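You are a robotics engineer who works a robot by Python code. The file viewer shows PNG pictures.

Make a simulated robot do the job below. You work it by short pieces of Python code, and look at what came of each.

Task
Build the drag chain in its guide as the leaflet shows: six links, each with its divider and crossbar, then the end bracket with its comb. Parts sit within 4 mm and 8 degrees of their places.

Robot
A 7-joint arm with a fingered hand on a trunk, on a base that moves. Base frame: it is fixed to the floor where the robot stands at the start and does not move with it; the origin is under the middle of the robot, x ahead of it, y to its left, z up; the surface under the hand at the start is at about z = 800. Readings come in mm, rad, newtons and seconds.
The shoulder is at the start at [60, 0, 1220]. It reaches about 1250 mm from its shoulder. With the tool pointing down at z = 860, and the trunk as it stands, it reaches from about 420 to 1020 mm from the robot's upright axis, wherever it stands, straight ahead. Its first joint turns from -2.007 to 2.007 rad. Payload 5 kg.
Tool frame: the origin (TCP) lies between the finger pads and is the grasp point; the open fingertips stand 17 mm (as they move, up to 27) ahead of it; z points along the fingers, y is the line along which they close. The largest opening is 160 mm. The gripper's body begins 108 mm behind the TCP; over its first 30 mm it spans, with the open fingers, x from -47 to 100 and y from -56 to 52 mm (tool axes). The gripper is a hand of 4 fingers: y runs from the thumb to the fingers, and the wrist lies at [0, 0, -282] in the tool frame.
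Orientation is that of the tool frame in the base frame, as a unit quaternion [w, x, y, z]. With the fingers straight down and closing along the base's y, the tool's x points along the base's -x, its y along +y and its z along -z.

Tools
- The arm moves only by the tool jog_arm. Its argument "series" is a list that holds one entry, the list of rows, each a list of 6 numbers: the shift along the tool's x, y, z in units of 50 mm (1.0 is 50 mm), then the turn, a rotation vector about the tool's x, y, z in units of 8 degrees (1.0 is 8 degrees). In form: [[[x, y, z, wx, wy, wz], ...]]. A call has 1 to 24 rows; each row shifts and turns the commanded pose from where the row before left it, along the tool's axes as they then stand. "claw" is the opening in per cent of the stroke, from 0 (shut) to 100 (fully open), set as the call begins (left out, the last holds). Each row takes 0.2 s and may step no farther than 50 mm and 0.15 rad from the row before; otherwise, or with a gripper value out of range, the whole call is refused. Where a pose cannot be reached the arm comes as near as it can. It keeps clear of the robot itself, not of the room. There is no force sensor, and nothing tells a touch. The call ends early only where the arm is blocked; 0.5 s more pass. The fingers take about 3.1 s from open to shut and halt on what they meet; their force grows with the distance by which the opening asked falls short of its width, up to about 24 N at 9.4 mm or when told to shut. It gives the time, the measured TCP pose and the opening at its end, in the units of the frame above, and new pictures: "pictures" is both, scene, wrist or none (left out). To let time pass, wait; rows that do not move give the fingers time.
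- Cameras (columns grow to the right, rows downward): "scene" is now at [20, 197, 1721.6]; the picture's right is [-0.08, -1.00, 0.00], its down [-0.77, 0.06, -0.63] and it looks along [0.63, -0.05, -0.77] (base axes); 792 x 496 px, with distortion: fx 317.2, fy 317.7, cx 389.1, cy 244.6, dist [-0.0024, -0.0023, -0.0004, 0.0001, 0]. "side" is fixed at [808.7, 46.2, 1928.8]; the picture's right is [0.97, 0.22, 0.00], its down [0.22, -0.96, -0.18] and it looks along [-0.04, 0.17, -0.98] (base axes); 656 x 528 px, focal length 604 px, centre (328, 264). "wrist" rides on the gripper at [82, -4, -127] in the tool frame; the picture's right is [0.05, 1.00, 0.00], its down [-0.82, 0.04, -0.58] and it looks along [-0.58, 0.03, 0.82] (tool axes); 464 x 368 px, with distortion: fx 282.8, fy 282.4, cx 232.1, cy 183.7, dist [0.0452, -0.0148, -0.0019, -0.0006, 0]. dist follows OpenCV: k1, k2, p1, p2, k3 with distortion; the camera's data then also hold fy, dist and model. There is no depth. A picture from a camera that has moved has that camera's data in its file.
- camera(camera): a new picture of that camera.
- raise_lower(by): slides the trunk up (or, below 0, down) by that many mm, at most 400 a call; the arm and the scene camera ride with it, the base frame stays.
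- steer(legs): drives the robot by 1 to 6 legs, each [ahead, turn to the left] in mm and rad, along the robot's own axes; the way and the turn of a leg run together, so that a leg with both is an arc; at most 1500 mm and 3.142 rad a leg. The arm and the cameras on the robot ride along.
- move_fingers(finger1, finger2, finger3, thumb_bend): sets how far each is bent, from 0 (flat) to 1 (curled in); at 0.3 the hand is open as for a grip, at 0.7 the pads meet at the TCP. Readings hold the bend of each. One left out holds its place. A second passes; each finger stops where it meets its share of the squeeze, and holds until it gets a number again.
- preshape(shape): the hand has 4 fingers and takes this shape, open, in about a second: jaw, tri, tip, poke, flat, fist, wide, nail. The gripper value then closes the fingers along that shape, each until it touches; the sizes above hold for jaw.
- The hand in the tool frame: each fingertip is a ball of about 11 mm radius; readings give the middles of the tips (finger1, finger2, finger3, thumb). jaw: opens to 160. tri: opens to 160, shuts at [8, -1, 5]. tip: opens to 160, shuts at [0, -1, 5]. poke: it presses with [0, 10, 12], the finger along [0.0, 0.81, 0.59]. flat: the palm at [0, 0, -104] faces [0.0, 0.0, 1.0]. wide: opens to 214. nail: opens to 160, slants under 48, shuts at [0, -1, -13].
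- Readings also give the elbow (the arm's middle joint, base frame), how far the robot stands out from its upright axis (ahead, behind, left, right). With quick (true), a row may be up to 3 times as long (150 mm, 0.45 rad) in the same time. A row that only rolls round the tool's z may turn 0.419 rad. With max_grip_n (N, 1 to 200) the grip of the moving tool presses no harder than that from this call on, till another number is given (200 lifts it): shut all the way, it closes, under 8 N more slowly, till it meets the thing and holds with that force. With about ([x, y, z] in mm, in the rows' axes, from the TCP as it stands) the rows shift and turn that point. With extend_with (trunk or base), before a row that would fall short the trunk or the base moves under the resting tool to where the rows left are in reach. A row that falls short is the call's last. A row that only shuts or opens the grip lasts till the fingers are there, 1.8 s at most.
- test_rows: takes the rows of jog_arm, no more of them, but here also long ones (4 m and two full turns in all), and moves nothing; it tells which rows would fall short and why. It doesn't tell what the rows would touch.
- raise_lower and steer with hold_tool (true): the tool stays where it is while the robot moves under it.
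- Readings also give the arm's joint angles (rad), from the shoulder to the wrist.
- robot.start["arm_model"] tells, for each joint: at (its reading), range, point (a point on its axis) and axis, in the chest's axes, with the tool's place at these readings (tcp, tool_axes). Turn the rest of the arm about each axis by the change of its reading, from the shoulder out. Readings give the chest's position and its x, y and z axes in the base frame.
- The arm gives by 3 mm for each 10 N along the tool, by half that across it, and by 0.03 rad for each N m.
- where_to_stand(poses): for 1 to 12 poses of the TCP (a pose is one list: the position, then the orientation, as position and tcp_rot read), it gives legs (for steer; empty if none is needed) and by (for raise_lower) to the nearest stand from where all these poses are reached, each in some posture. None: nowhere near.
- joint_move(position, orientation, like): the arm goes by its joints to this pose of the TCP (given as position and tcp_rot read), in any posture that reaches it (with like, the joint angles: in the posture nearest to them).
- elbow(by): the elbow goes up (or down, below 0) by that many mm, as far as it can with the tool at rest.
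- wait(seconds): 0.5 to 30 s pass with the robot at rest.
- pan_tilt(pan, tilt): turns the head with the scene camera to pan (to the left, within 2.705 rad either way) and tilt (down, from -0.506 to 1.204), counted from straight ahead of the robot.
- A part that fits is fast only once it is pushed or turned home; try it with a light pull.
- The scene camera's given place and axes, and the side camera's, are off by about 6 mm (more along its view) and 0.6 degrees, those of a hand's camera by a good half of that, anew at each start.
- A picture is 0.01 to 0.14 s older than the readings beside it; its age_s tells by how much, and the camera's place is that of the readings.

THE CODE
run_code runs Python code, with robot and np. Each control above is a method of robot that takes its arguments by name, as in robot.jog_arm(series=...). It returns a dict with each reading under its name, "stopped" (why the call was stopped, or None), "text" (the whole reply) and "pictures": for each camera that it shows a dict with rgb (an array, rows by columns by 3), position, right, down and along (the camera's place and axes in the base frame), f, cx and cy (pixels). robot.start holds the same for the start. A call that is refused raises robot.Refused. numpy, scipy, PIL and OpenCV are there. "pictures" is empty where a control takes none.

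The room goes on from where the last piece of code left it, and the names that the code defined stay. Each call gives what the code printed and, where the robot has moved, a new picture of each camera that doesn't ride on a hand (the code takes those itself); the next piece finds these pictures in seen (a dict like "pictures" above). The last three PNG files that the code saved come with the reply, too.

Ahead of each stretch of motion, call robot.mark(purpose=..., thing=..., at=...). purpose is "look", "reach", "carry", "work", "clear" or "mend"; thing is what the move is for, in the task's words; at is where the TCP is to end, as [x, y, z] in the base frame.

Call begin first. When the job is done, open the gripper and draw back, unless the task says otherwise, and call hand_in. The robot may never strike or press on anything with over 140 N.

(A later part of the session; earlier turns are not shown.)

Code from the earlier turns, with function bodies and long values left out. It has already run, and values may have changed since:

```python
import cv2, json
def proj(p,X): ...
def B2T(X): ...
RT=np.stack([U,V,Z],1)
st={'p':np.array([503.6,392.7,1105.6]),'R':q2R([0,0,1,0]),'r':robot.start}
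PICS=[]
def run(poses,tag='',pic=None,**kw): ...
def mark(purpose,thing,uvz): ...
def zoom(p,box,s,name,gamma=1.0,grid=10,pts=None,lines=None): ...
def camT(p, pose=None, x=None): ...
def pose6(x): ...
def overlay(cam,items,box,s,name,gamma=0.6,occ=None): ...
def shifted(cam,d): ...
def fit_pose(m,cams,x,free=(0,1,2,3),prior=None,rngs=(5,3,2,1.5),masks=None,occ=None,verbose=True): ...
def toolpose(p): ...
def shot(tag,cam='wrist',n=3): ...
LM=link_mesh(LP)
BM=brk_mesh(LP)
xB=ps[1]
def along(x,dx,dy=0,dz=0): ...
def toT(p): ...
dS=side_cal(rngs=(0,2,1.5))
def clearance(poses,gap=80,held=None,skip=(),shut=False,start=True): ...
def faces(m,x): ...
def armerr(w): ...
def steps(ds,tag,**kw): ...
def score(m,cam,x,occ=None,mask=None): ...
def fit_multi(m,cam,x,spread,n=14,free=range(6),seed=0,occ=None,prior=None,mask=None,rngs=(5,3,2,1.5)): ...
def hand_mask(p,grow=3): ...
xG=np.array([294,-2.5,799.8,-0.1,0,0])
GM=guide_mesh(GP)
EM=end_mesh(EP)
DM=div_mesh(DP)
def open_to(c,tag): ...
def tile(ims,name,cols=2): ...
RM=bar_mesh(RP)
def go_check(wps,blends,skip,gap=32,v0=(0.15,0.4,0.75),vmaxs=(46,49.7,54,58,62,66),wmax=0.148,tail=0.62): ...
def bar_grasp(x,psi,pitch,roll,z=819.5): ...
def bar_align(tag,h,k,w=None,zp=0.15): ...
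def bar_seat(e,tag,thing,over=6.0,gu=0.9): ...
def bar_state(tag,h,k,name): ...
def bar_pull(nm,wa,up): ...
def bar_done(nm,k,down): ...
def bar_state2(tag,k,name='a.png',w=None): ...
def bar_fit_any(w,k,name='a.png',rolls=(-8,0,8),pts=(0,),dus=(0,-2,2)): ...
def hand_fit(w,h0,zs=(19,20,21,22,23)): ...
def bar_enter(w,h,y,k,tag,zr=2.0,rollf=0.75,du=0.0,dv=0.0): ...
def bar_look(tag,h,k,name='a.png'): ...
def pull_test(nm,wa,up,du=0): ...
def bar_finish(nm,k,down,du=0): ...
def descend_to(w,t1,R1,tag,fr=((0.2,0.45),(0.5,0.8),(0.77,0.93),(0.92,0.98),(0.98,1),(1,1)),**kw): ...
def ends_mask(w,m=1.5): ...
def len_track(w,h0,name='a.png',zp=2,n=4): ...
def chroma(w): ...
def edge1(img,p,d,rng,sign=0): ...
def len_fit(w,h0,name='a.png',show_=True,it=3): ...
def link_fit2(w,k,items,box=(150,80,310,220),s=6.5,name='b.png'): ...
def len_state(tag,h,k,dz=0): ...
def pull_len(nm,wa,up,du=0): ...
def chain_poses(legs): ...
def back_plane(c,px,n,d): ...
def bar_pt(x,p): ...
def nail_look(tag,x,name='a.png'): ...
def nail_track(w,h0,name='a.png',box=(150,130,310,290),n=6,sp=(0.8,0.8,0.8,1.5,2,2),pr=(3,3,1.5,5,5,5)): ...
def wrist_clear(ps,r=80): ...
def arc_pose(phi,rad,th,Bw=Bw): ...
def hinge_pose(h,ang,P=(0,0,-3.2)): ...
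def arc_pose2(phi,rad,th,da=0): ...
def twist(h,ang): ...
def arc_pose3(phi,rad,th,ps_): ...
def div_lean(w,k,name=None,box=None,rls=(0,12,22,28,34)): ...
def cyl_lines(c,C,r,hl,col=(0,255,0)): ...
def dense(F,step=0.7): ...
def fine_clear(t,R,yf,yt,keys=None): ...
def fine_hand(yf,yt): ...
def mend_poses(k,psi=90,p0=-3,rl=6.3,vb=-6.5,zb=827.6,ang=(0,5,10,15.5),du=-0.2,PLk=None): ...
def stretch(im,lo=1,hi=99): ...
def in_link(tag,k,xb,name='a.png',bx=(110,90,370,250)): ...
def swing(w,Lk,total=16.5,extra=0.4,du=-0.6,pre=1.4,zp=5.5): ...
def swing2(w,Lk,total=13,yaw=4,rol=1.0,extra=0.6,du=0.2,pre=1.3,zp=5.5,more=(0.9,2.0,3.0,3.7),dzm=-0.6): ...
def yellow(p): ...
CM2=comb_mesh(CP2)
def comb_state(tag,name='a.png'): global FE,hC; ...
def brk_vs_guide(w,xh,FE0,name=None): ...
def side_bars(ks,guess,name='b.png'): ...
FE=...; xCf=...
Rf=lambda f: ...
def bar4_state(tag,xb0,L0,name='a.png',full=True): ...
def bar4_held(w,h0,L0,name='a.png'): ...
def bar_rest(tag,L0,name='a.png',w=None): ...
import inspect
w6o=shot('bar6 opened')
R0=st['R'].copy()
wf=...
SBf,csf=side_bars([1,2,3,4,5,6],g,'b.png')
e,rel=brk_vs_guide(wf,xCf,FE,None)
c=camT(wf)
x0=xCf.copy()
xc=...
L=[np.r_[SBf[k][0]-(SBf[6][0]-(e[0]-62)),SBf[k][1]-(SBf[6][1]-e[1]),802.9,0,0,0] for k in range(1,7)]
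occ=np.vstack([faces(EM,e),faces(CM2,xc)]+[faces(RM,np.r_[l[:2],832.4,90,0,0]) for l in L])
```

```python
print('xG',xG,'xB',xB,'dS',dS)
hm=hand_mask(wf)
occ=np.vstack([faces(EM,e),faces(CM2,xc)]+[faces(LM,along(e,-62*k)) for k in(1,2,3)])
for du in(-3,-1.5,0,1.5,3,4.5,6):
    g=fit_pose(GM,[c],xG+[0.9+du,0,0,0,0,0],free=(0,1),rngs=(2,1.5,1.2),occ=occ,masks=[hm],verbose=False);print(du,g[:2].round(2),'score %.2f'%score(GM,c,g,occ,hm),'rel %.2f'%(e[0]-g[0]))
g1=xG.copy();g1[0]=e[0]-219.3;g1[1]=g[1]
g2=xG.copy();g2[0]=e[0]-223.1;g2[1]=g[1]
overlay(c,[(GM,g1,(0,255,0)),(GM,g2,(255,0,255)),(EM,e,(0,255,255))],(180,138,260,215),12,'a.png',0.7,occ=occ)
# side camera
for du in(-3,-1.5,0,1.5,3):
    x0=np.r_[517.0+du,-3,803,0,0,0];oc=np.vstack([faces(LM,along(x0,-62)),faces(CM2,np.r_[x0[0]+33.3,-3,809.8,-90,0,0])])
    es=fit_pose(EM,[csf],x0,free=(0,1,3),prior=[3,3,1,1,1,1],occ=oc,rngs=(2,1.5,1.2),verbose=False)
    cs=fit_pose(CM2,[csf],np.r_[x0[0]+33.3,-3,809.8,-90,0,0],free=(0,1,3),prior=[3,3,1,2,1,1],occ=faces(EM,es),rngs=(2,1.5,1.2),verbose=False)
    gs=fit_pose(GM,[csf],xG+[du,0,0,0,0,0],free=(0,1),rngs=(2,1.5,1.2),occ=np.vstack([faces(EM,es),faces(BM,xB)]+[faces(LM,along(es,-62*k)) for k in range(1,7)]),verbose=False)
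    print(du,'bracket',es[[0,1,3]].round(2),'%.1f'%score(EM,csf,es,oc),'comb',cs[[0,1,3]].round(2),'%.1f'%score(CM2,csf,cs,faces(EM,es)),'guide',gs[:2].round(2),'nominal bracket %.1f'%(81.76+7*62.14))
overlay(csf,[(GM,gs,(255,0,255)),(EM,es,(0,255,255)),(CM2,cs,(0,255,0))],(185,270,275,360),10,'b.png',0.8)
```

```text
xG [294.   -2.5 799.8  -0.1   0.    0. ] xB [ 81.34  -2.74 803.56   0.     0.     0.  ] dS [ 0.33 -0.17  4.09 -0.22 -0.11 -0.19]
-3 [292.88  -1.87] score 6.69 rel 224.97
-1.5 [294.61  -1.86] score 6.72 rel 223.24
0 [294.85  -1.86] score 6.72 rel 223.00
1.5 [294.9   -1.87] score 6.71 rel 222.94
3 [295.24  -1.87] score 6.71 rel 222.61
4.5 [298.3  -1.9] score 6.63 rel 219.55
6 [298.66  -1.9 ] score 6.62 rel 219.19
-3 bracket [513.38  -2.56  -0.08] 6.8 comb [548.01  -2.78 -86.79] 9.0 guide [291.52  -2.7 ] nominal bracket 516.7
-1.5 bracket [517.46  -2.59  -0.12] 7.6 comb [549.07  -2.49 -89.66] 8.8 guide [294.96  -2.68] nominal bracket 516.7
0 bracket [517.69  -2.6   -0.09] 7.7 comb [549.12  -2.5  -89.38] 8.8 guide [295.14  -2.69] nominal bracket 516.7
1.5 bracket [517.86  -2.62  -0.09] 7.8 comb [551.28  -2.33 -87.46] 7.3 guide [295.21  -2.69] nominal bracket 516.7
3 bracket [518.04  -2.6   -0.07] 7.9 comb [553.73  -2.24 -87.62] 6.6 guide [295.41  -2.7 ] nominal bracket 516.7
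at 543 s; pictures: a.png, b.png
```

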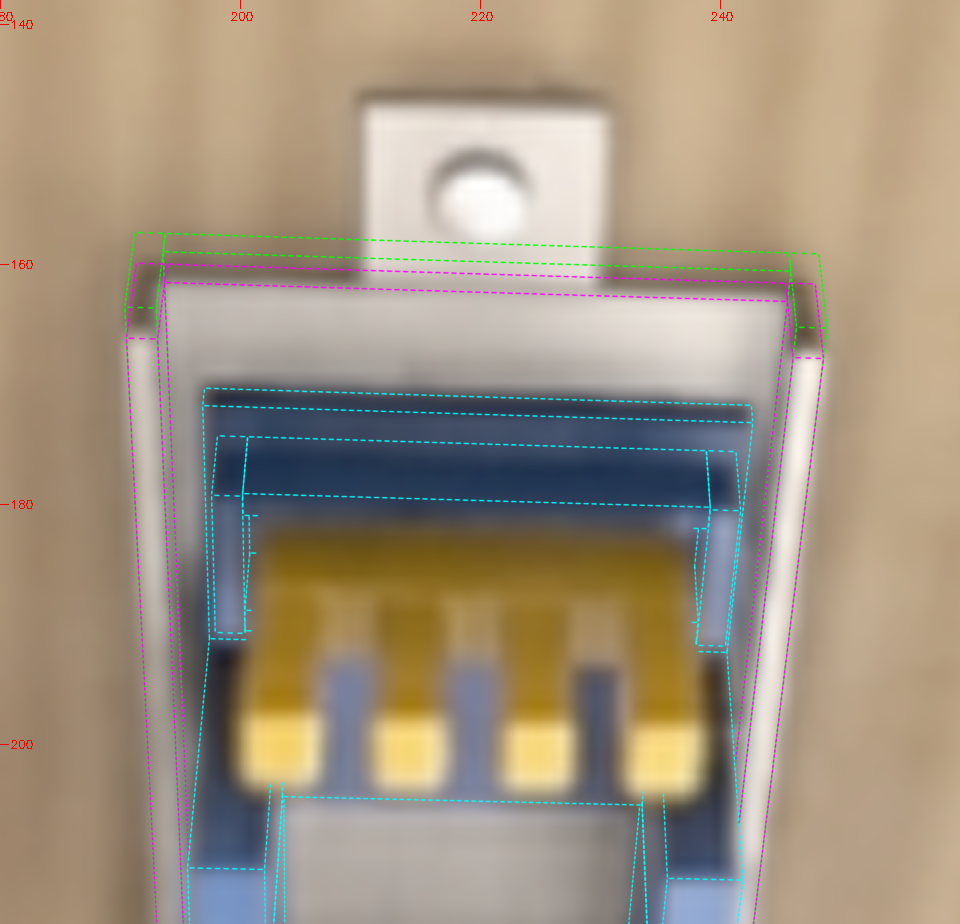

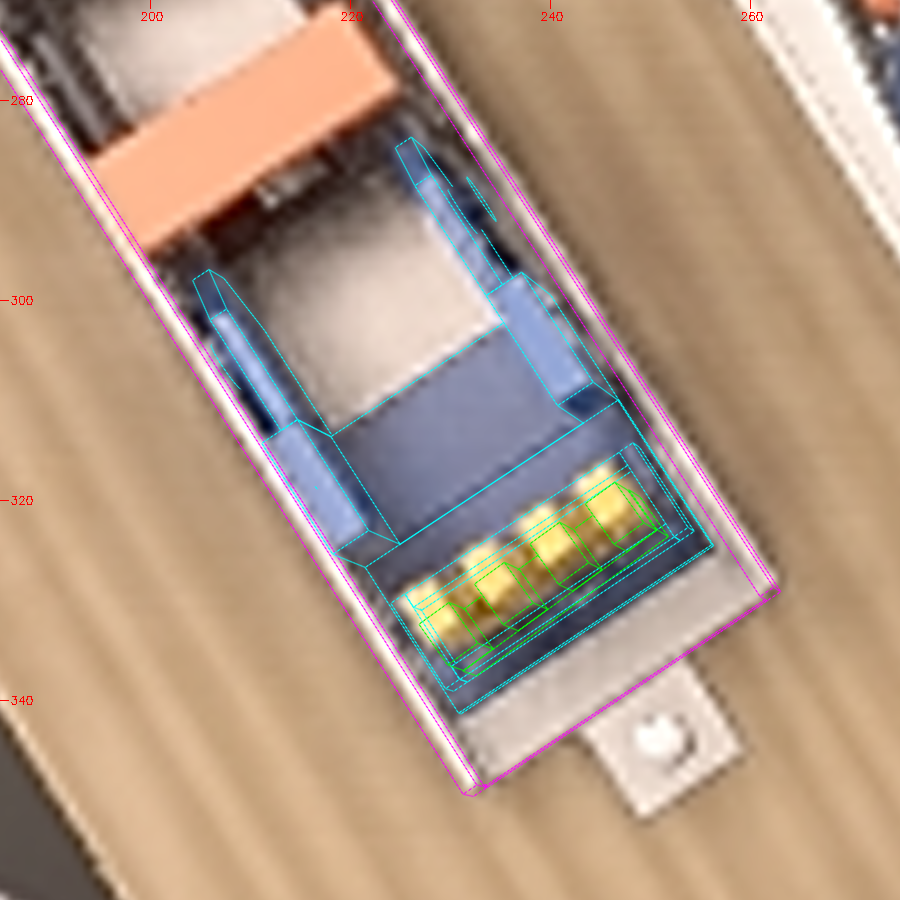

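```python
FG=faces(GM,xG*0);FEm=faces(EM,np.zeros(6));FL=faces(LM,np.zeros(6));FB=faces(BM,np.zeros(6));FC=faces(CM2,np.zeros(6))
for n_,F in (('guide',FG),('end',FEm),('link',FL),('start',FB),('comb',FC)):
    P=F.reshape(-1,3);print(n_,P.min(0).round(2),P.max(0).round(2))
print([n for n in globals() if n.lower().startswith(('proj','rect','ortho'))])
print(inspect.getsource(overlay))
```

```text
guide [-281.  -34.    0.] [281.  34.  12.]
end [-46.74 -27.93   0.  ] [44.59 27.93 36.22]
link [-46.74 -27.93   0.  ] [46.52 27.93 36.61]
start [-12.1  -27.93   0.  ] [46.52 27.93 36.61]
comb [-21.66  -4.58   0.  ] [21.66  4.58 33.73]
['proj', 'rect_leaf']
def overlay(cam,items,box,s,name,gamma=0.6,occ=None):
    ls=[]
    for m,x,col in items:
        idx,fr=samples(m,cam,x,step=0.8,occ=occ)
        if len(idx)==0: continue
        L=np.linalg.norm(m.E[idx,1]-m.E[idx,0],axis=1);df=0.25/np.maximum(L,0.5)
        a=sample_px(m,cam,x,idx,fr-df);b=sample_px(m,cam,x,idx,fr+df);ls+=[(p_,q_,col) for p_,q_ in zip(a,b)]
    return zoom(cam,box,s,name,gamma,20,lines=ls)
at 543 s; pictures: none, as the robot has not moved
```

```python
def ortho(cam,u0,u1,v0,v1,z,s=10):
    uu,vv=np.meshgrid(np.arange(u0,u1,1/s),np.arange(v1,v0,-1/s));P=np.stack([uu.ravel(),vv.ravel(),np.full(uu.size,z)],1)
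    q=proj(cam,P)[:,:2].astype(np.float32)
    return cv2.remap(cam['rgb'],q[:,0].reshape(uu.shape),q[:,1].reshape(uu.shape),cv2.INTER_CUBIC)
A_=ortho(csf,0,80,-45,40,803,8);B_=ortho(csf,510,590,-45,40,803,8)
for im,u0 in((A_,0),(B_,510)):
    for u in range(u0,u0+80,10): cv2.line(im,((u-u0)*8,0),((u-u0)*8,14),(255,0,0),1);cv2.putText(im,str(u),((u-u0)*8,28),0,0.45,(255,0,0),1)
tile([A_,B_],'a.png')
for nm,u0,u1 in(('start',5,40),('end',550,585)):
    pr=np.vstack([ortho(csf,u0,u1,-25,-17,803,4),ortho(csf,u0,u1,12,20,803,4)]).astype(float).mean(0)
    print(nm);print([(u0+i/4,int(pr[i,0]),int(pr[i,2])) for i in range(0,len(pr),4)])
```

```text
start
[(5.0, 208, 127), (6.0, 209, 128), (7.0, 208, 128), (8.0, 208, 128), (9.0, 208, 127), (10.0, 207, 127), (11.0, 205, 126), (12.0, 203, 124), (13.0, 201, 124), (14.0, 196, 123), (15.0, 188, 120), (16.0, 190, 128), (17.0, 214, 161), (18.0, 243, 199), (19.0, 252, 215), (20.0, 246, 212), (21.0, 240, 208), (22.0, 238, 208), (23.0, 237, 207), (24.0, 236, 206), (25.0, 235, 206), (26.0, 236, 210), (27.0, 241, 222), (28.0, 237, 229), (29.0, 205, 211), (30.0, 157, 180), (31.0, 130, 166), (32.0, 127, 174), (33.0, 129, 181), (34.0, 129, 181), (35.0, 127, 175), (36.0, 125, 165), (37.0, 135, 166), (38.0, 161, 182), (39.0, 186, 198)]
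end
[(550.0, 145, 66), (551.0, 137, 73), (552.0, 117, 72), (553.0, 87, 62), (554.0, 68, 62), (555.0, 72, 80), (556.0, 76, 92), (557.0, 67, 86), (558.0, 57, 78), (559.0, 53, 74), (560.0, 51, 71), (561.0, 47, 64), (562.0, 45, 55), (563.0, 79, 79), (564.0, 150, 139), (565.0, 194, 173), (566.0, 195, 168), (567.0, 192, 161), (568.0, 194, 161), (569.0, 197, 164), (570.0, 199, 166), (571.0, 200, 167), (572.0, 202, 169), (573.0, 209, 175), (574.0, 223, 187), (575.0, 220, 183), (576.0, 174, 133), (577.0, 128, 81), (578.0, 127, 74), (579.0, 144, 86), (580.0, 151, 89), (581.0, 154, 89), (582.0, 159, 92), (583.0, 162, 94), (584.0, 164, 95)]
at 543 s; pictures: a.png
```

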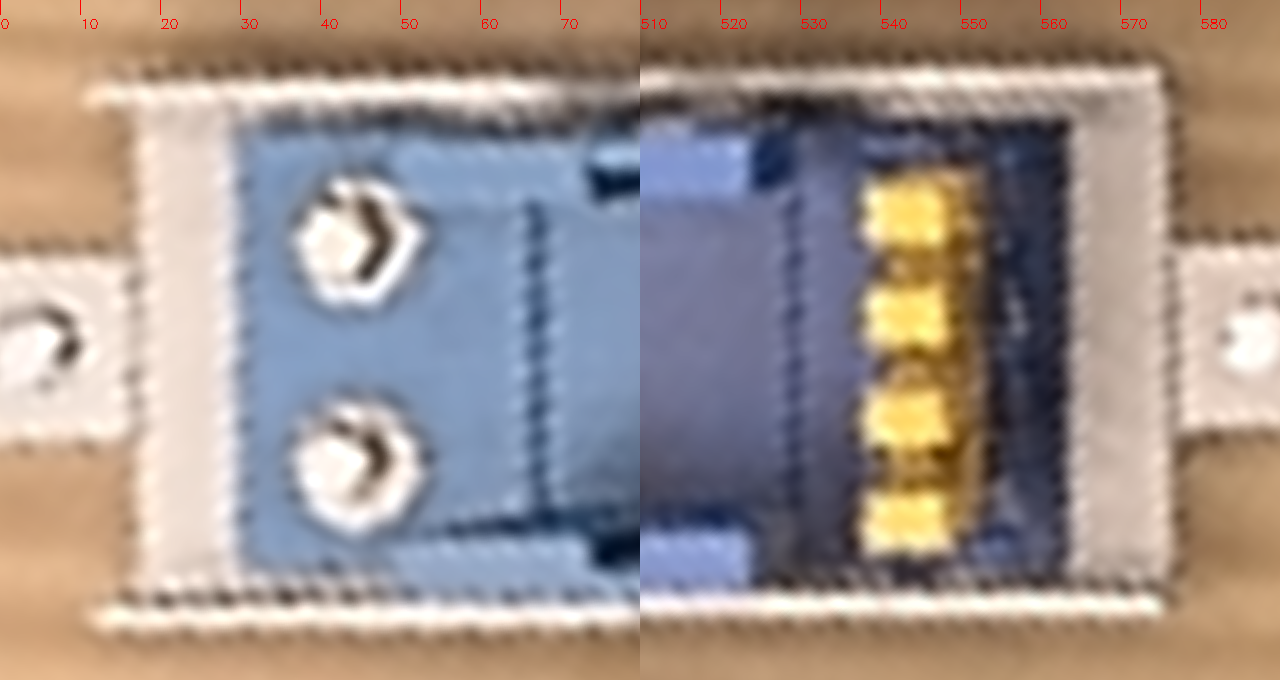

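```python
tgt=(520,-2.0,839.5)
wps=[((528,-2.2,905),R0),(tgt,R0)]
ps,kw,cl,fa,ok=go_check(wps,[45],skip=('chain','comb','guide end'),gap=110)
print([B2T(p).round(0).tolist() for p,_ in ps])
# tips against the comb and the walls, with the final opening
if ok:
    mark('mend','end bracket',tgt)
    r=run(ps,'to bracket',claw=46,max_grip_n=6,**kw)
    w=shot('brk before pinch')
    e,rel=brk_vs_guide(w,np.r_[550.5,-3.3,809.83,-90.2,0,0],np.r_[517.7,-3.3,803,-0.2,0,0],'a.png')
    t,R=toolpose(w);te,Re=pose6(e)
    print('tcp',B2T(t).round(1),'err',armerr(w).round(1),'tips in bracket',[(Re.T@(B2T(t+R@np.array(ft))-te)).round(1).tolist() for ft in([0,37,6.5],[0,-39,4.3])])
    zoom(w,(0,0,464,368),2.2,'b.png',0.6)
```

```text
11 vmax 46 {'leaflet': (23.3, 11, [0.0, -68.0, 4.0]), 'table': (20.7, 11, [0.0, -68.0, 4.0])}
forearm (171.7, 10) end q [ 0.05  0.7   0.23  2.46  2.23 -0.03  1.  ] margin [0.99 0.84 1.76 0.08 0.38 1.56 2.  ] min|j6| 0.03 max step [0.19 0.06 0.17 0.02 0.08 0.11 0.13] elbow [ 623.  -33. 1575.]
every row is in reach
[[684.0, -3.0, 958.0], [670.0, -3.0, 953.0], [642.0, -3.0, 944.0], [605.0, -3.0, 931.0], [568.0, -2.0, 919.0], [537.0, -2.0, 897.0], [523.0, -2.0, 861.0], [521.0, -2.0, 847.0], [520.0, -2.0, 842.0], [520.0, -2.0, 840.0], [520.0, -2.0, 840.0]]
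[to bracket] t=545.5 at [519.95  -3.13 839.7 ] err [-0.05 -1.13  0.2 ] ang [-0.27 -0.16  0.07] gap 70.9 stopped None
bracket [517.59  -3.83 803.    -0.16   0.     0.  ] guide [295.61  -2.97] rel [221.98  -0.47   3.2 ] yaw -0.06
tcp [519.8  -2.7 839.2] err [-0.2 -0.7 -0.3] tips in bracket [[1.5, -36.1, 30.9], [1.6, 40.0, 30.7]]
at 546 s; pictures: scene, side, a.png, b.png
```

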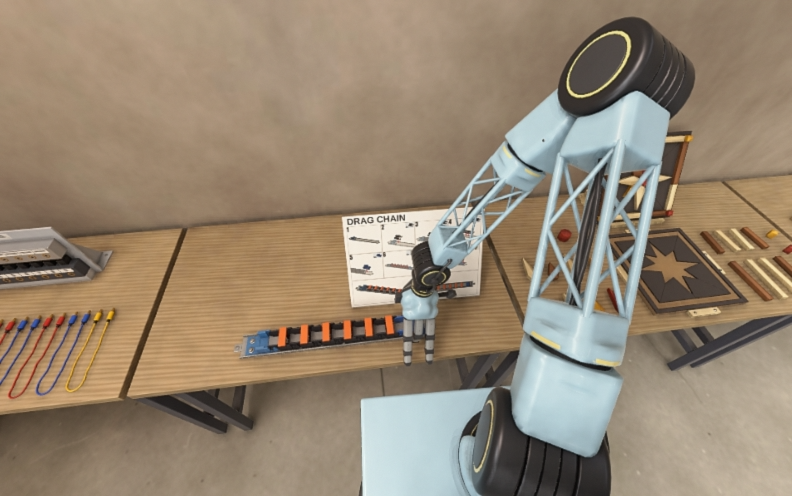

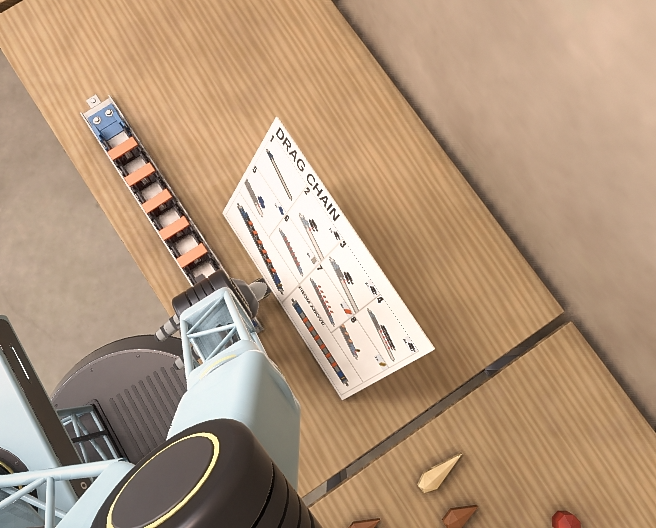

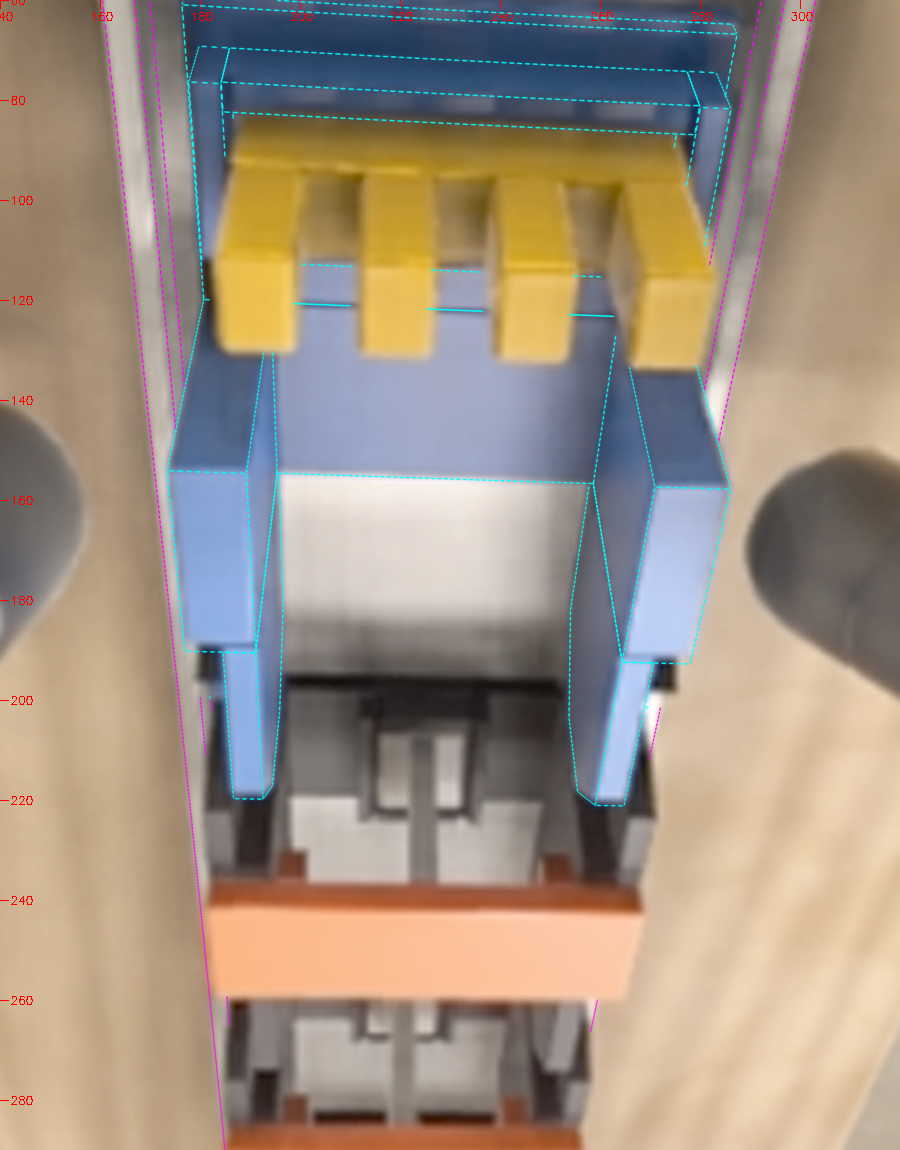

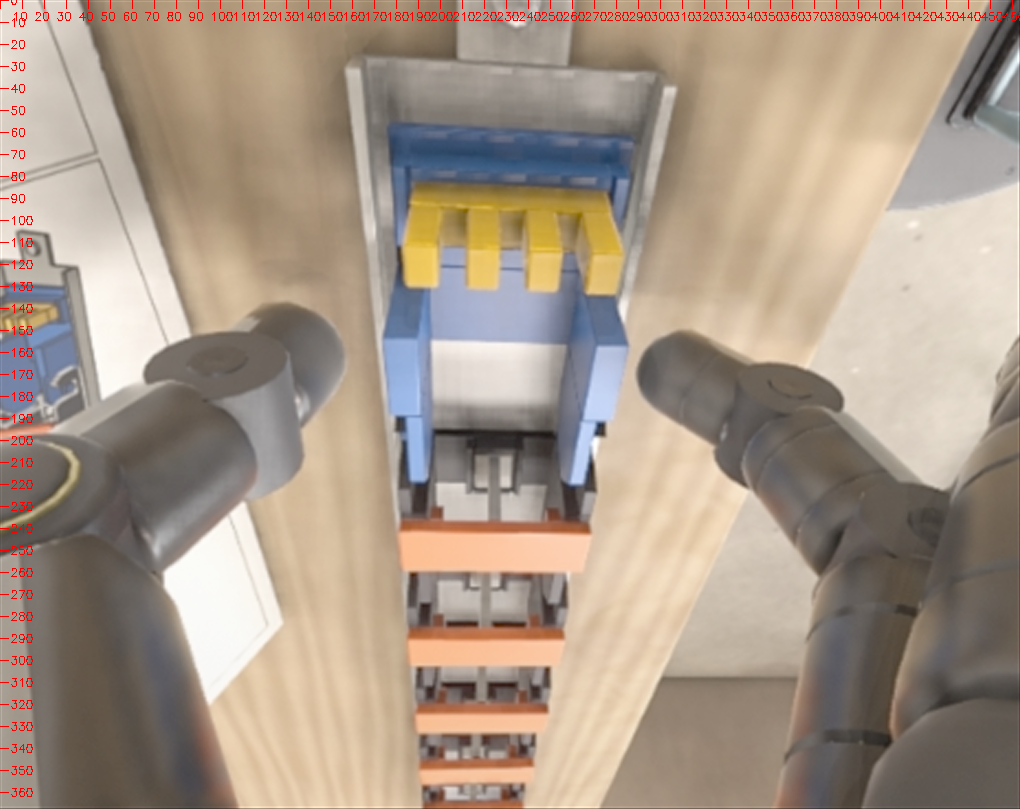

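```python
print(st['r']['fingertips'],st['r']['bend'],st['r']['finger_gap'])
for i,p in enumerate(PICS):
    if i>=250 and p['cam']=='wrist': print(i,p['tag'],p['r']['finger_gap'],p['r']['fingertips'][1],p['r']['fingertips'][3],p['r']['bend'])
```

```text
[[30.3, 118.4, -9.4], [-0.7, 43.4, 6.2], [-29.6, 120.6, -10.6], [-0.4, -50.2, 3.6]] [0.05, 0.54, 0.05, 0.51] 70.9
250 C down 54.0 [-0.8, 38.1, 7.4] [-0.3, -40.9, 5.1] [0.03, 0.56, 0.02, 0.56]
251 C trim 54.0 [-0.8, 38.1, 7.4] [-0.3, -40.9, 5.1] [0.03, 0.56, 0.02, 0.56]
252 C lifted 38.2 [-0.3, 29.6, 6.4] [0.4, -33.5, 3.7] [0.19, 0.6, 0.27, 0.6]
253 C over 38.2 [-0.3, 29.6, 6.4] [0.4, -33.5, 3.7] [0.19, 0.6, 0.27, 0.6]
254 C enter 38.8 [-0.3, 29.6, 6.4] [0.4, -33.5, 3.7] [0.19, 0.61, 0.27, 0.6]
255 C press 39.4 [-0.3, 29.6, 6.4] [-0.2, -32.2, 4.4] [0.19, 0.61, 0.27, 0.6]
256 C pull 39.0 [-0.3, 29.6, 6.4] [-0.2, -32.2, 4.4] [0.19, 0.6, 0.27, 0.6]
258 C press2 39.4 [-0.3, 29.6, 6.4] [0.3, -31.0, 4.2] [0.19, 0.61, 0.27, 0.6]
259 C pull2 38.8 [-0.3, 29.6, 6.4] [0.2, -31.6, 4.2] [0.19, 0.61, 0.27, 0.6]
260 C drawn 38.8 [-0.3, 29.6, 6.4] [0.2, -31.6, 4.2] [0.19, 0.61, 0.27, 0.6]
262 C mid 38.8 [-0.3, 29.6, 6.4] [0.2, -31.6, 4.2] [0.19, 0.61, 0.27, 0.6]
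263 C open 57.4 [-0.3, 39.9, 6.8] [0.4, -41.6, 4.5] [0.02, 0.55, 0.02, 0.56]
264 R4 hover 66.8 [-0.3, 44.1, 6.6] [0.1, -45.8, 3.9] [0.02, 0.53, 0.02, 0.54]
265 R4 down 66.8 [-0.3, 44.1, 6.6] [0.1, -45.8, 3.9] [0.02, 0.53, 0.02, 0.54]
266 R4 over 51.4 [0.4, 35.7, 5.7] [-0.7, -39.2, 4.6] [0.27, 0.57, 0.27, 0.57]
267 R4 press 51.4 [0.0, 34.3, 6.0] [-0.7, -39.2, 4.6] [0.27, 0.58, 0.27, 0.57]
268 R4 pull 51.4 [-0.1, 36.4, 5.6] [-0.7, -39.2, 4.6] [0.27, 0.58, 0.27, 0.57]
269 R4 back 51.4 [-0.1, 36.4, 5.6] [-0.7, -39.2, 4.6] [0.27, 0.58, 0.27, 0.57]
270 R4 open 66.6 [-0.7, 44.1, 5.4] [-0.4, -46.7, 3.7] [0.04, 0.53, 0.02, 0.53]
271 R5 at 66.6 [-0.7, 44.1, 5.4] [-0.4, -46.7, 3.7] [0.03, 0.53, 0.02, 0.53]
272 bar5 before pinch 66.6 [-0.7, 44.1, 5.4] [-0.4, -46.7, 3.7] [0.03, 0.53, 0.02, 0.53]
273 bar5 pinched 51.4 [-0.4, 34.4, 6.1] [-0.4, -38.6, 4.0] [0.13, 0.58, 0.1, 0.57]
274 bar5 pull 51.1 [-0.4, 34.4, 6.1] [-0.4, -38.6, 4.0] [0.26, 0.58, 0.25, 0.57]
275 bar5 down 51.4 [-0.4, 34.4, 6.1] [-0.4, -38.6, 4.0] [0.27, 0.58, 0.26, 0.57]
276 bar5 centred 51.1 [-0.4, 34.4, 6.1] [-0.4, -38.6, 4.0] [0.27, 0.58, 0.26, 0.57]
277 bar6 before pinch 66.9 [-0.8, 44.5, 6.3] [0.3, -45.6, 4.1] [0.02, 0.53, 0.01, 0.53]
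278 bar6 pinched 52.3 [-0.3, 35.4, 6.7] [-0.1, -38.7, 4.6] [0.14, 0.58, 0.14, 0.56]
279 bar6 pull 52.2 [-0.3, 35.4, 6.7] [-0.1, -38.7, 4.6] [0.27, 0.58, 0.27, 0.57]
280 bar6 down 52.2 [-0.3, 35.4, 6.7] [-0.1, -38.7, 4.6] [0.27, 0.58, 0.27, 0.57]
281 bar6 opened 67.0 [-0.3, 44.3, 6.3] [-0.5, -46.5, 4.1] [0.03, 0.53, 0.01, 0.53]
282 final 159.6 [0.3, 91.3, 6.2] [0.8, -92.7, 4.4] [0.03, 0.3, 0.01, 0.3]
286 brk before pinch 70.9 [-0.7, 43.4, 6.2] [-0.4, -50.2, 3.6] [0.05, 0.54, 0.05, 0.51]
at 546 s; pictures: none, as the robot has not moved
```

```python
mark('mend','end bracket',(517,-3,839.5))
r=steps([(0,-0.5,0),(0,-0.5,0)],'brk near',claw=38,max_grip_n=6)
print(r['fingertips'])
if r['fingertips'][1][1]+r['fingertips'][3][1]>-5.5:
    r=open_to(0,'brk pinch');print(r['fingertips'])
w=shot('brk pinched')
e,rel=brk_vs_guide(w,np.r_[550.5,-3.3,809.83,-90.2,0,0],e,'a.png')
t,R=toolpose(w);print('tcp',B2T(t).round(1),'err',armerr(w).round(1))
```

```text
[brk near] t=546.6 at [517.51  -4.32 839.4 ] err [-2.49 -1.82 -0.1 ] ang [-0.27 -0.16  0.07] gap 60.7 stopped None
[[30.2, 124.0, -13.8], [-0.5, 40.5, 5.6], [-30.1, 125.7, -14.6], [0.6, -43.7, 4.3]]
[brk pinch] t=548.0 at [517.51  -4.18 839.2 ] err [-2.49 -1.68 -0.3 ] ang [-0.27 -0.16  0.07] gap 51.2 stopped None
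[[30.2, 108.6, -2.5], [-0.9, 35.6, 6.1], [-29.4, 111.3, -5.0], [0.0, -38.8, 4.4]]
bracket [517.1   -4.42 803.    -0.2    0.     0.  ] guide [295.17  -3.2 ] rel [221.94  -0.83   3.2 ] yaw -0.10
tcp [518.   -3.8 839.1] err [-2.  -1.3 -0.4]
at 548 s; pictures: scene, side, a.png
```

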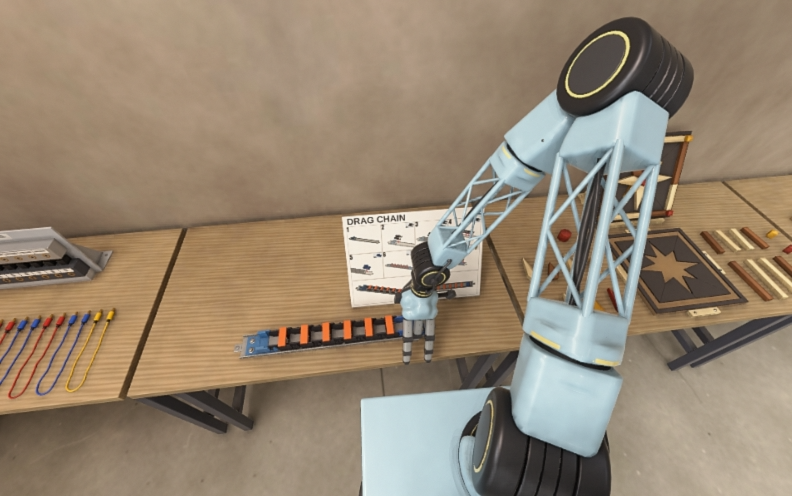

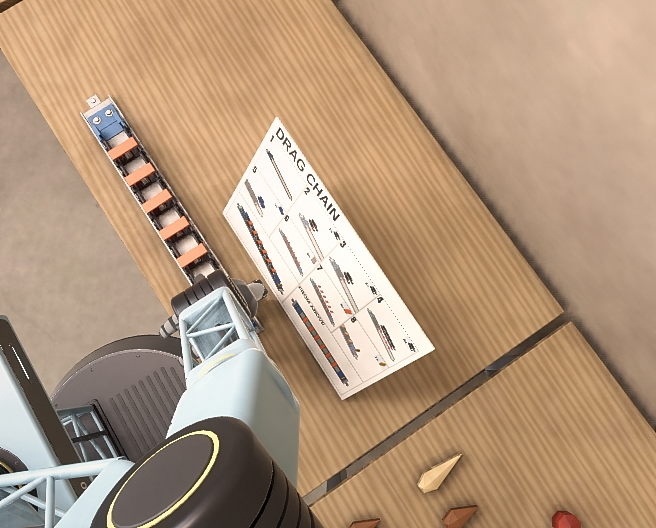

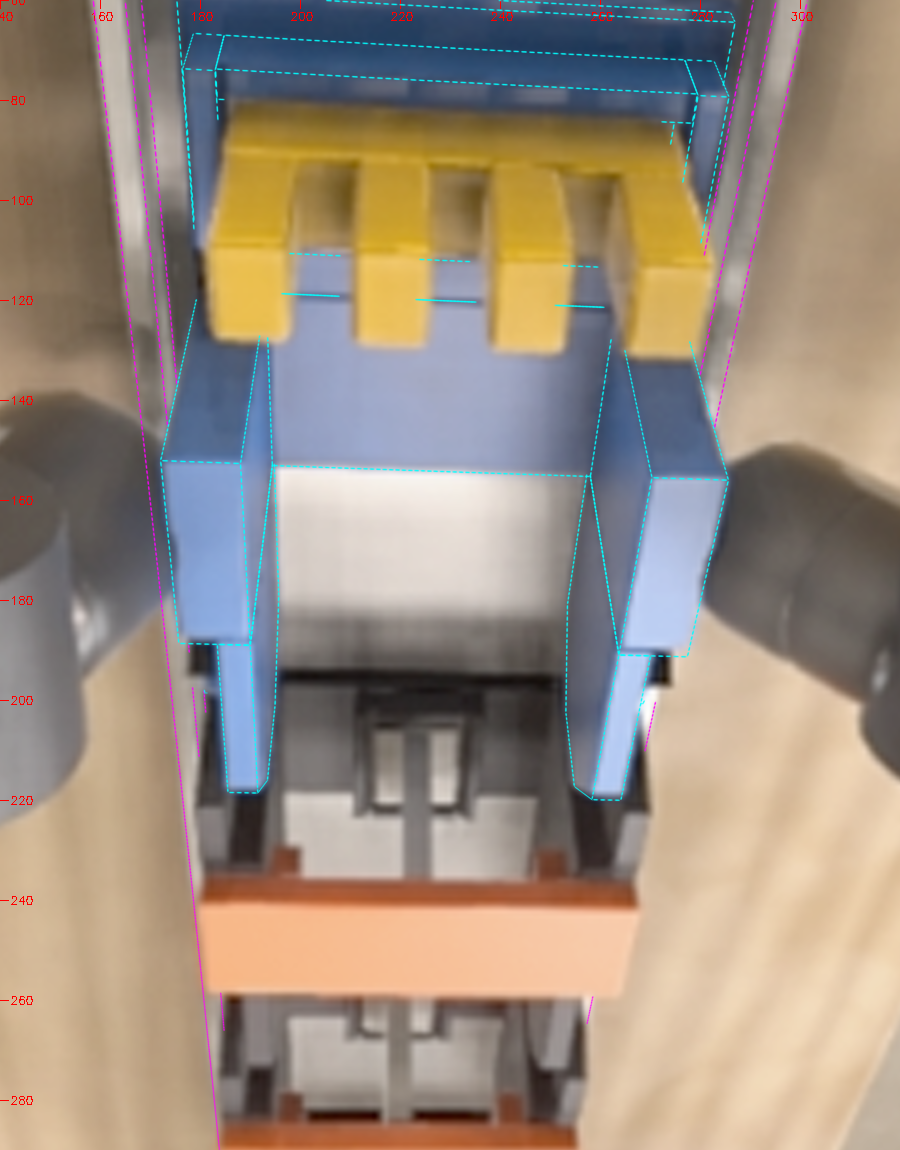

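```python
r=steps([(-0.8,0.3,0),(-1.8,0.6,0),(-2.6,0.9,0)],'brk in')
w=shot('brk in')
e,rel=brk_vs_guide(w,np.r_[548,-3.5,809.83,-90.2,0,0],e+[-2.4,0.7,0,0,0,0],'a.png')
t,R=toolpose(w);print('tcp',B2T(t).round(1),'err',armerr(w).round(1))
```

```text
[brk in] t=548.8 at [516.87  -4.38 839.2 ] err [-0.53 -2.78 -0.3 ] ang [-0.27 -0.16  0.07] gap 51.1 stopped None
bracket [515.98  -4.59 803.    -0.31   0.     0.  ] guide [295.13  -3.19] rel [220.85  -1.02   3.2 ] yaw -0.21
tcp [516.8  -3.9 838.7] err [-0.6 -2.3 -0.8]
at 549 s; pictures: scene, side, a.png
```

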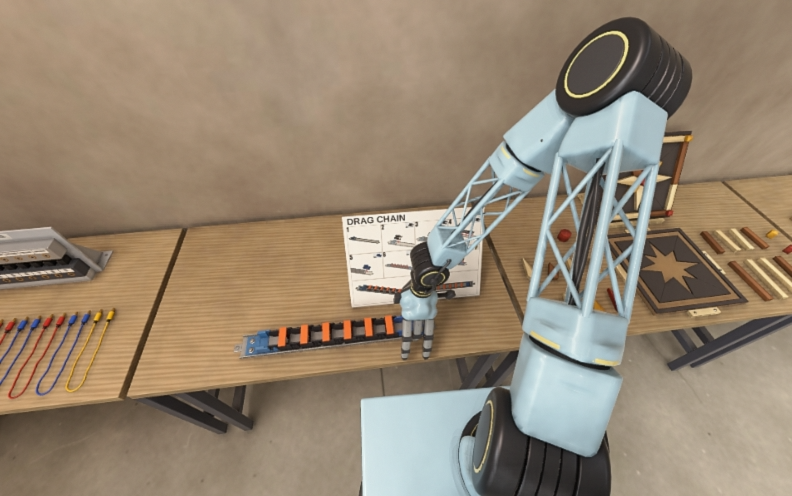

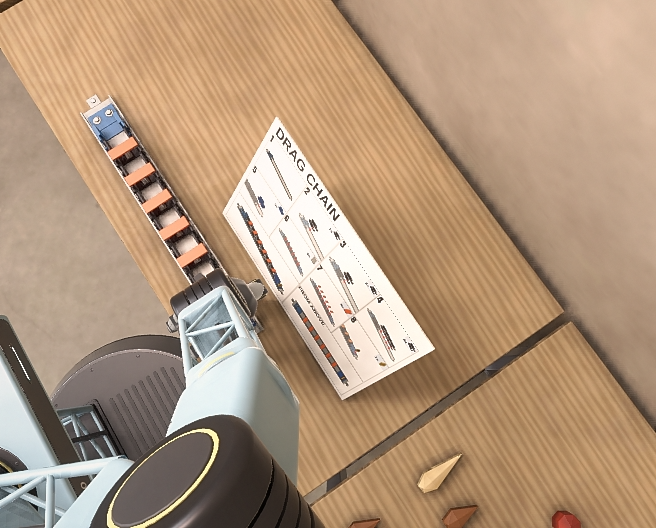

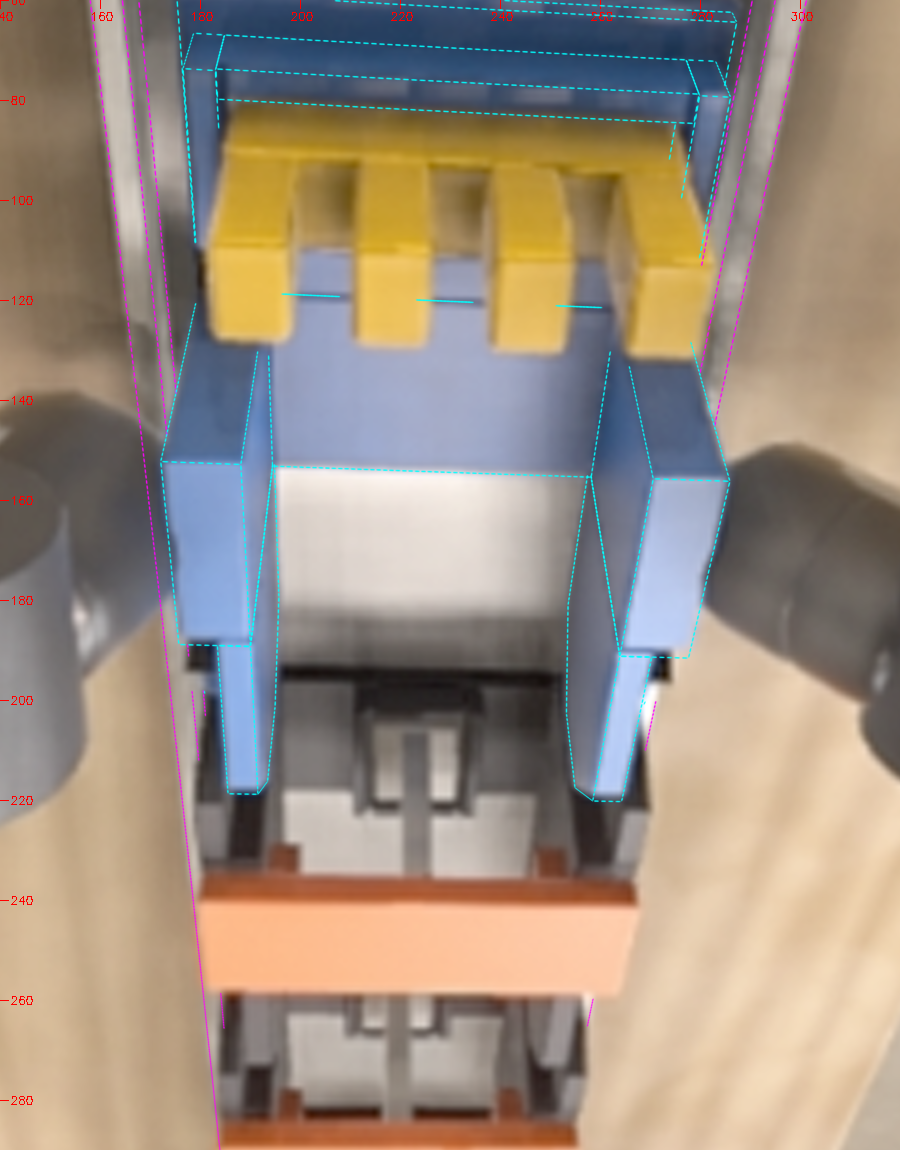

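```python
r=steps([(-0.8,0.2,0),(-1.5,0.4,0)],'brk in 2')
w=shot('brk in2')
e,rel=brk_vs_guide(w,np.r_[547.5,-3.5,809.83,-90.2,0,0],e+[-1.3,0.4,0,0,0,0],'a.png')
t,R=toolpose(w);print('tcp',B2T(t).round(1),'err',armerr(w).round(1))
```

```text
[brk in 2] t=549.3 at [515.4   -3.69 839.4 ] err [-0.5  -2.49 -0.1 ] ang [-0.27 -0.16  0.07] gap 51.1 stopped None
bracket [514.54  -4.37 803.    -0.25   0.     0.  ] guide [294.77  -3.22] rel [219.78  -0.76   3.2 ] yaw -0.15
tcp [515.3  -3.7 838.7] err [-0.6 -2.5 -0.8]
at 549 s; pictures: scene, side, a.png
```

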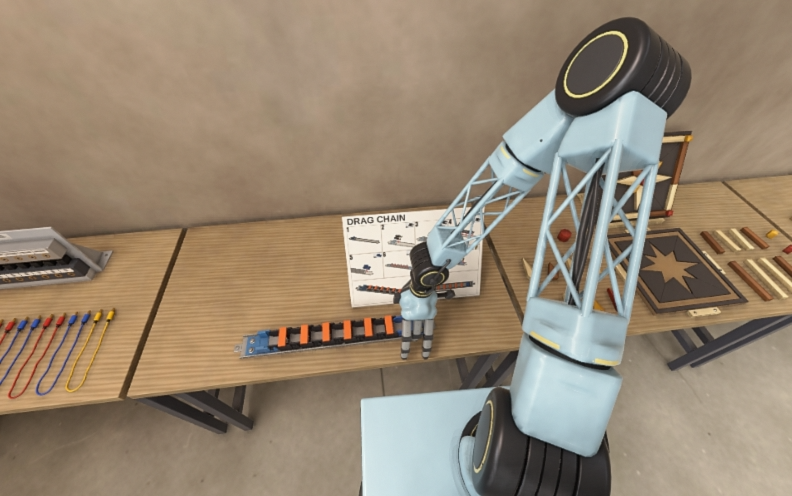

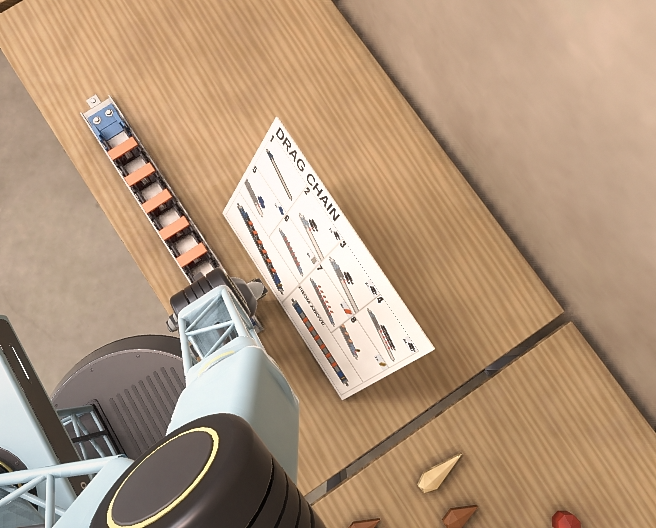

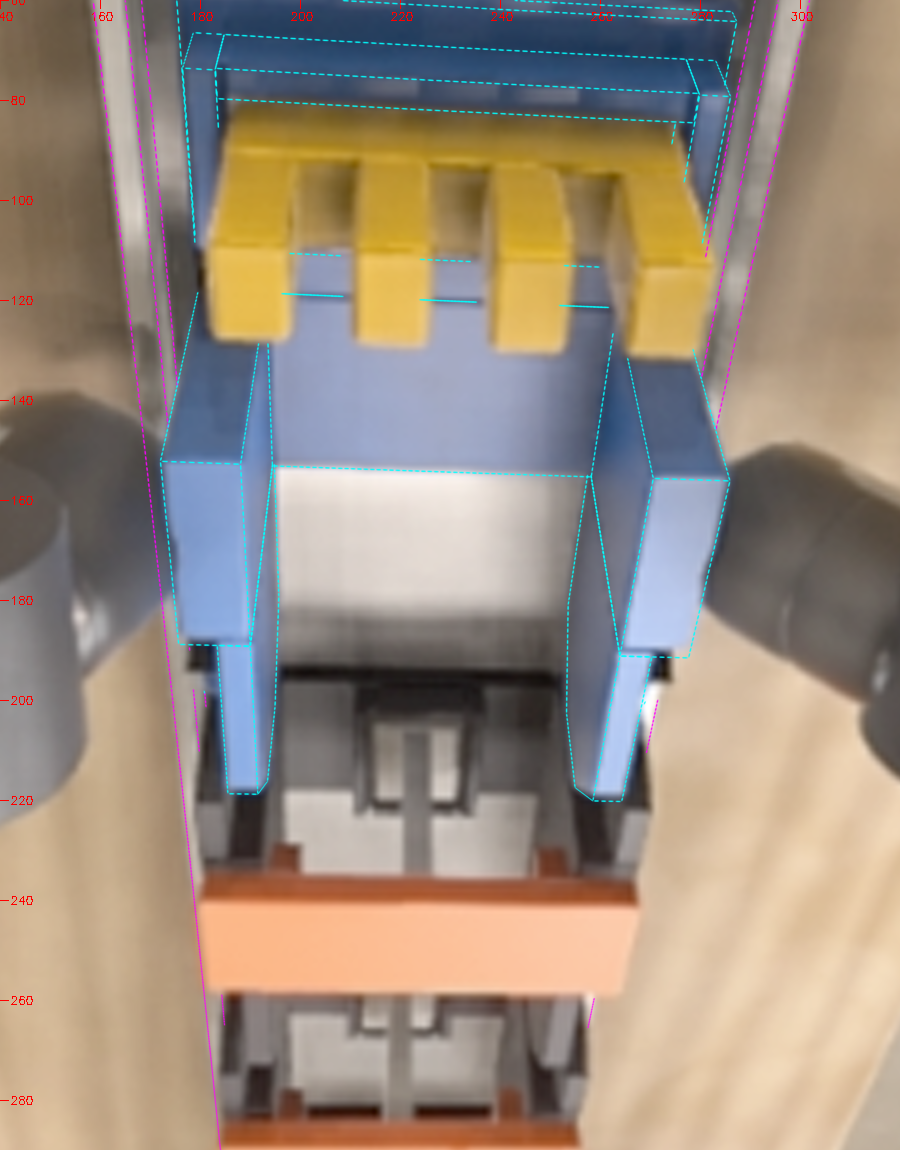

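```python
mark('clear','end bracket',(690,-3,960))
r=open_to(45,'brk open')
w=shot('brk opened')
e,rel=brk_vs_guide(w,np.r_[547.5,-3.5,809.83,-90.2,0,0],e,None)
print(r['fingertips'])
if r['finger_gap']>64 and abs(rel[0]-219.4)<1.6:
    wps=[((517,-3,912),R0),((690,-3,960),R0)]
    ps,kw,cl,fa,ok=go_check(wps,[42],skip=('chain','comb','guide end'),gap=90)
    c2=clearance(ps[3:],gap=160,skip=(),start=False);print(c2)
    if ok and c2['leaflet'][0]>20:
        r=run(ps,'draw back',claw=100,**kw)
        wf=shot('final',n=5); sf=shot('final','side',n=5); cf=shot('final','scene',n=5)
        zoom(wf,(170,135,270,360),5.5,'a.png',0.6)
        SBf,csf=side_bars([1,2,3,4,5,6],{k:np.r_[81.76+61.9*k,-2.7,832.4,90,0,0] for k in range(1,7)},'b.png')
        print('from mid-play pitch',[round(SBf[k][0]-81.76-61.79*k,1) for k in range(1,7)])
```

```text
[brk open] t=551.0 at [515.26  -3.69 839.3 ] err [-0.64 -2.49 -0.2 ] ang [-0.27 -0.16  0.07] gap 71.6 stopped None
bracket [514.6   -3.85 803.    -0.25   0.     0.  ] guide [294.78  -2.72] rel [219.83  -0.74   3.2 ] yaw -0.15
[[29.9, 122.9, -13.6], [0.0, 45.6, 5.6], [-29.7, 123.6, -13.3], [-0.1, -49.0, 4.1]]
11 vmax 46 {'leaflet': (31.5, 0, [0.0, -58.0, 4.0]), 'table': (20.9, 0, [0.0, -58.0, 4.0])}
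forearm (174.2, 0) end q [ 1.18  0.68  1.06  2.45  2.21 -0.6   0.6 ] margin [0.78 0.98 1.51 0.07 0.66 1.41 1.47] min|j6| 0.35 max step [0.15 0.06 0.1  0.02 0.17 0.05 0.19] elbow [ 895. -236. 1595.]
every row is in reach
{'leaflet': (42.2, 0, [0.0, -92.0, 4.0]), 'forearm': (212.5, 0, None)}
[draw back] t=553.6 at [686.81  -3.87 958.9 ] err [-3.19 -0.87 -1.1 ] ang [-0.21 -0.01  0.02] gap 159.1 stopped None
1 [143.85  -2.75  90.48] from nominal -0.1 score 10.1
2 [206.16  -2.14  89.96] from nominal 0.1 score 10.4
3 [268.68  -2.43  91.45] from nominal 0.4 score 10.6
4 [330.44  -3.03  89.97] from nominal 0.1 score 10.8
5 [392.29  -2.35  89.77] from nominal -0.2 score 10.9
6 [453.68  -2.73  89.74] from nominal -1.0 score 11.1
start [81.82 -3.14]
from mid-play pitch [np.float64(0.3), np.float64(0.8), np.float64(1.6), np.float64(1.5), np.float64(1.6), np.float64(1.2)]
at 554 s; pictures: scene, side, a.png, b.png
```

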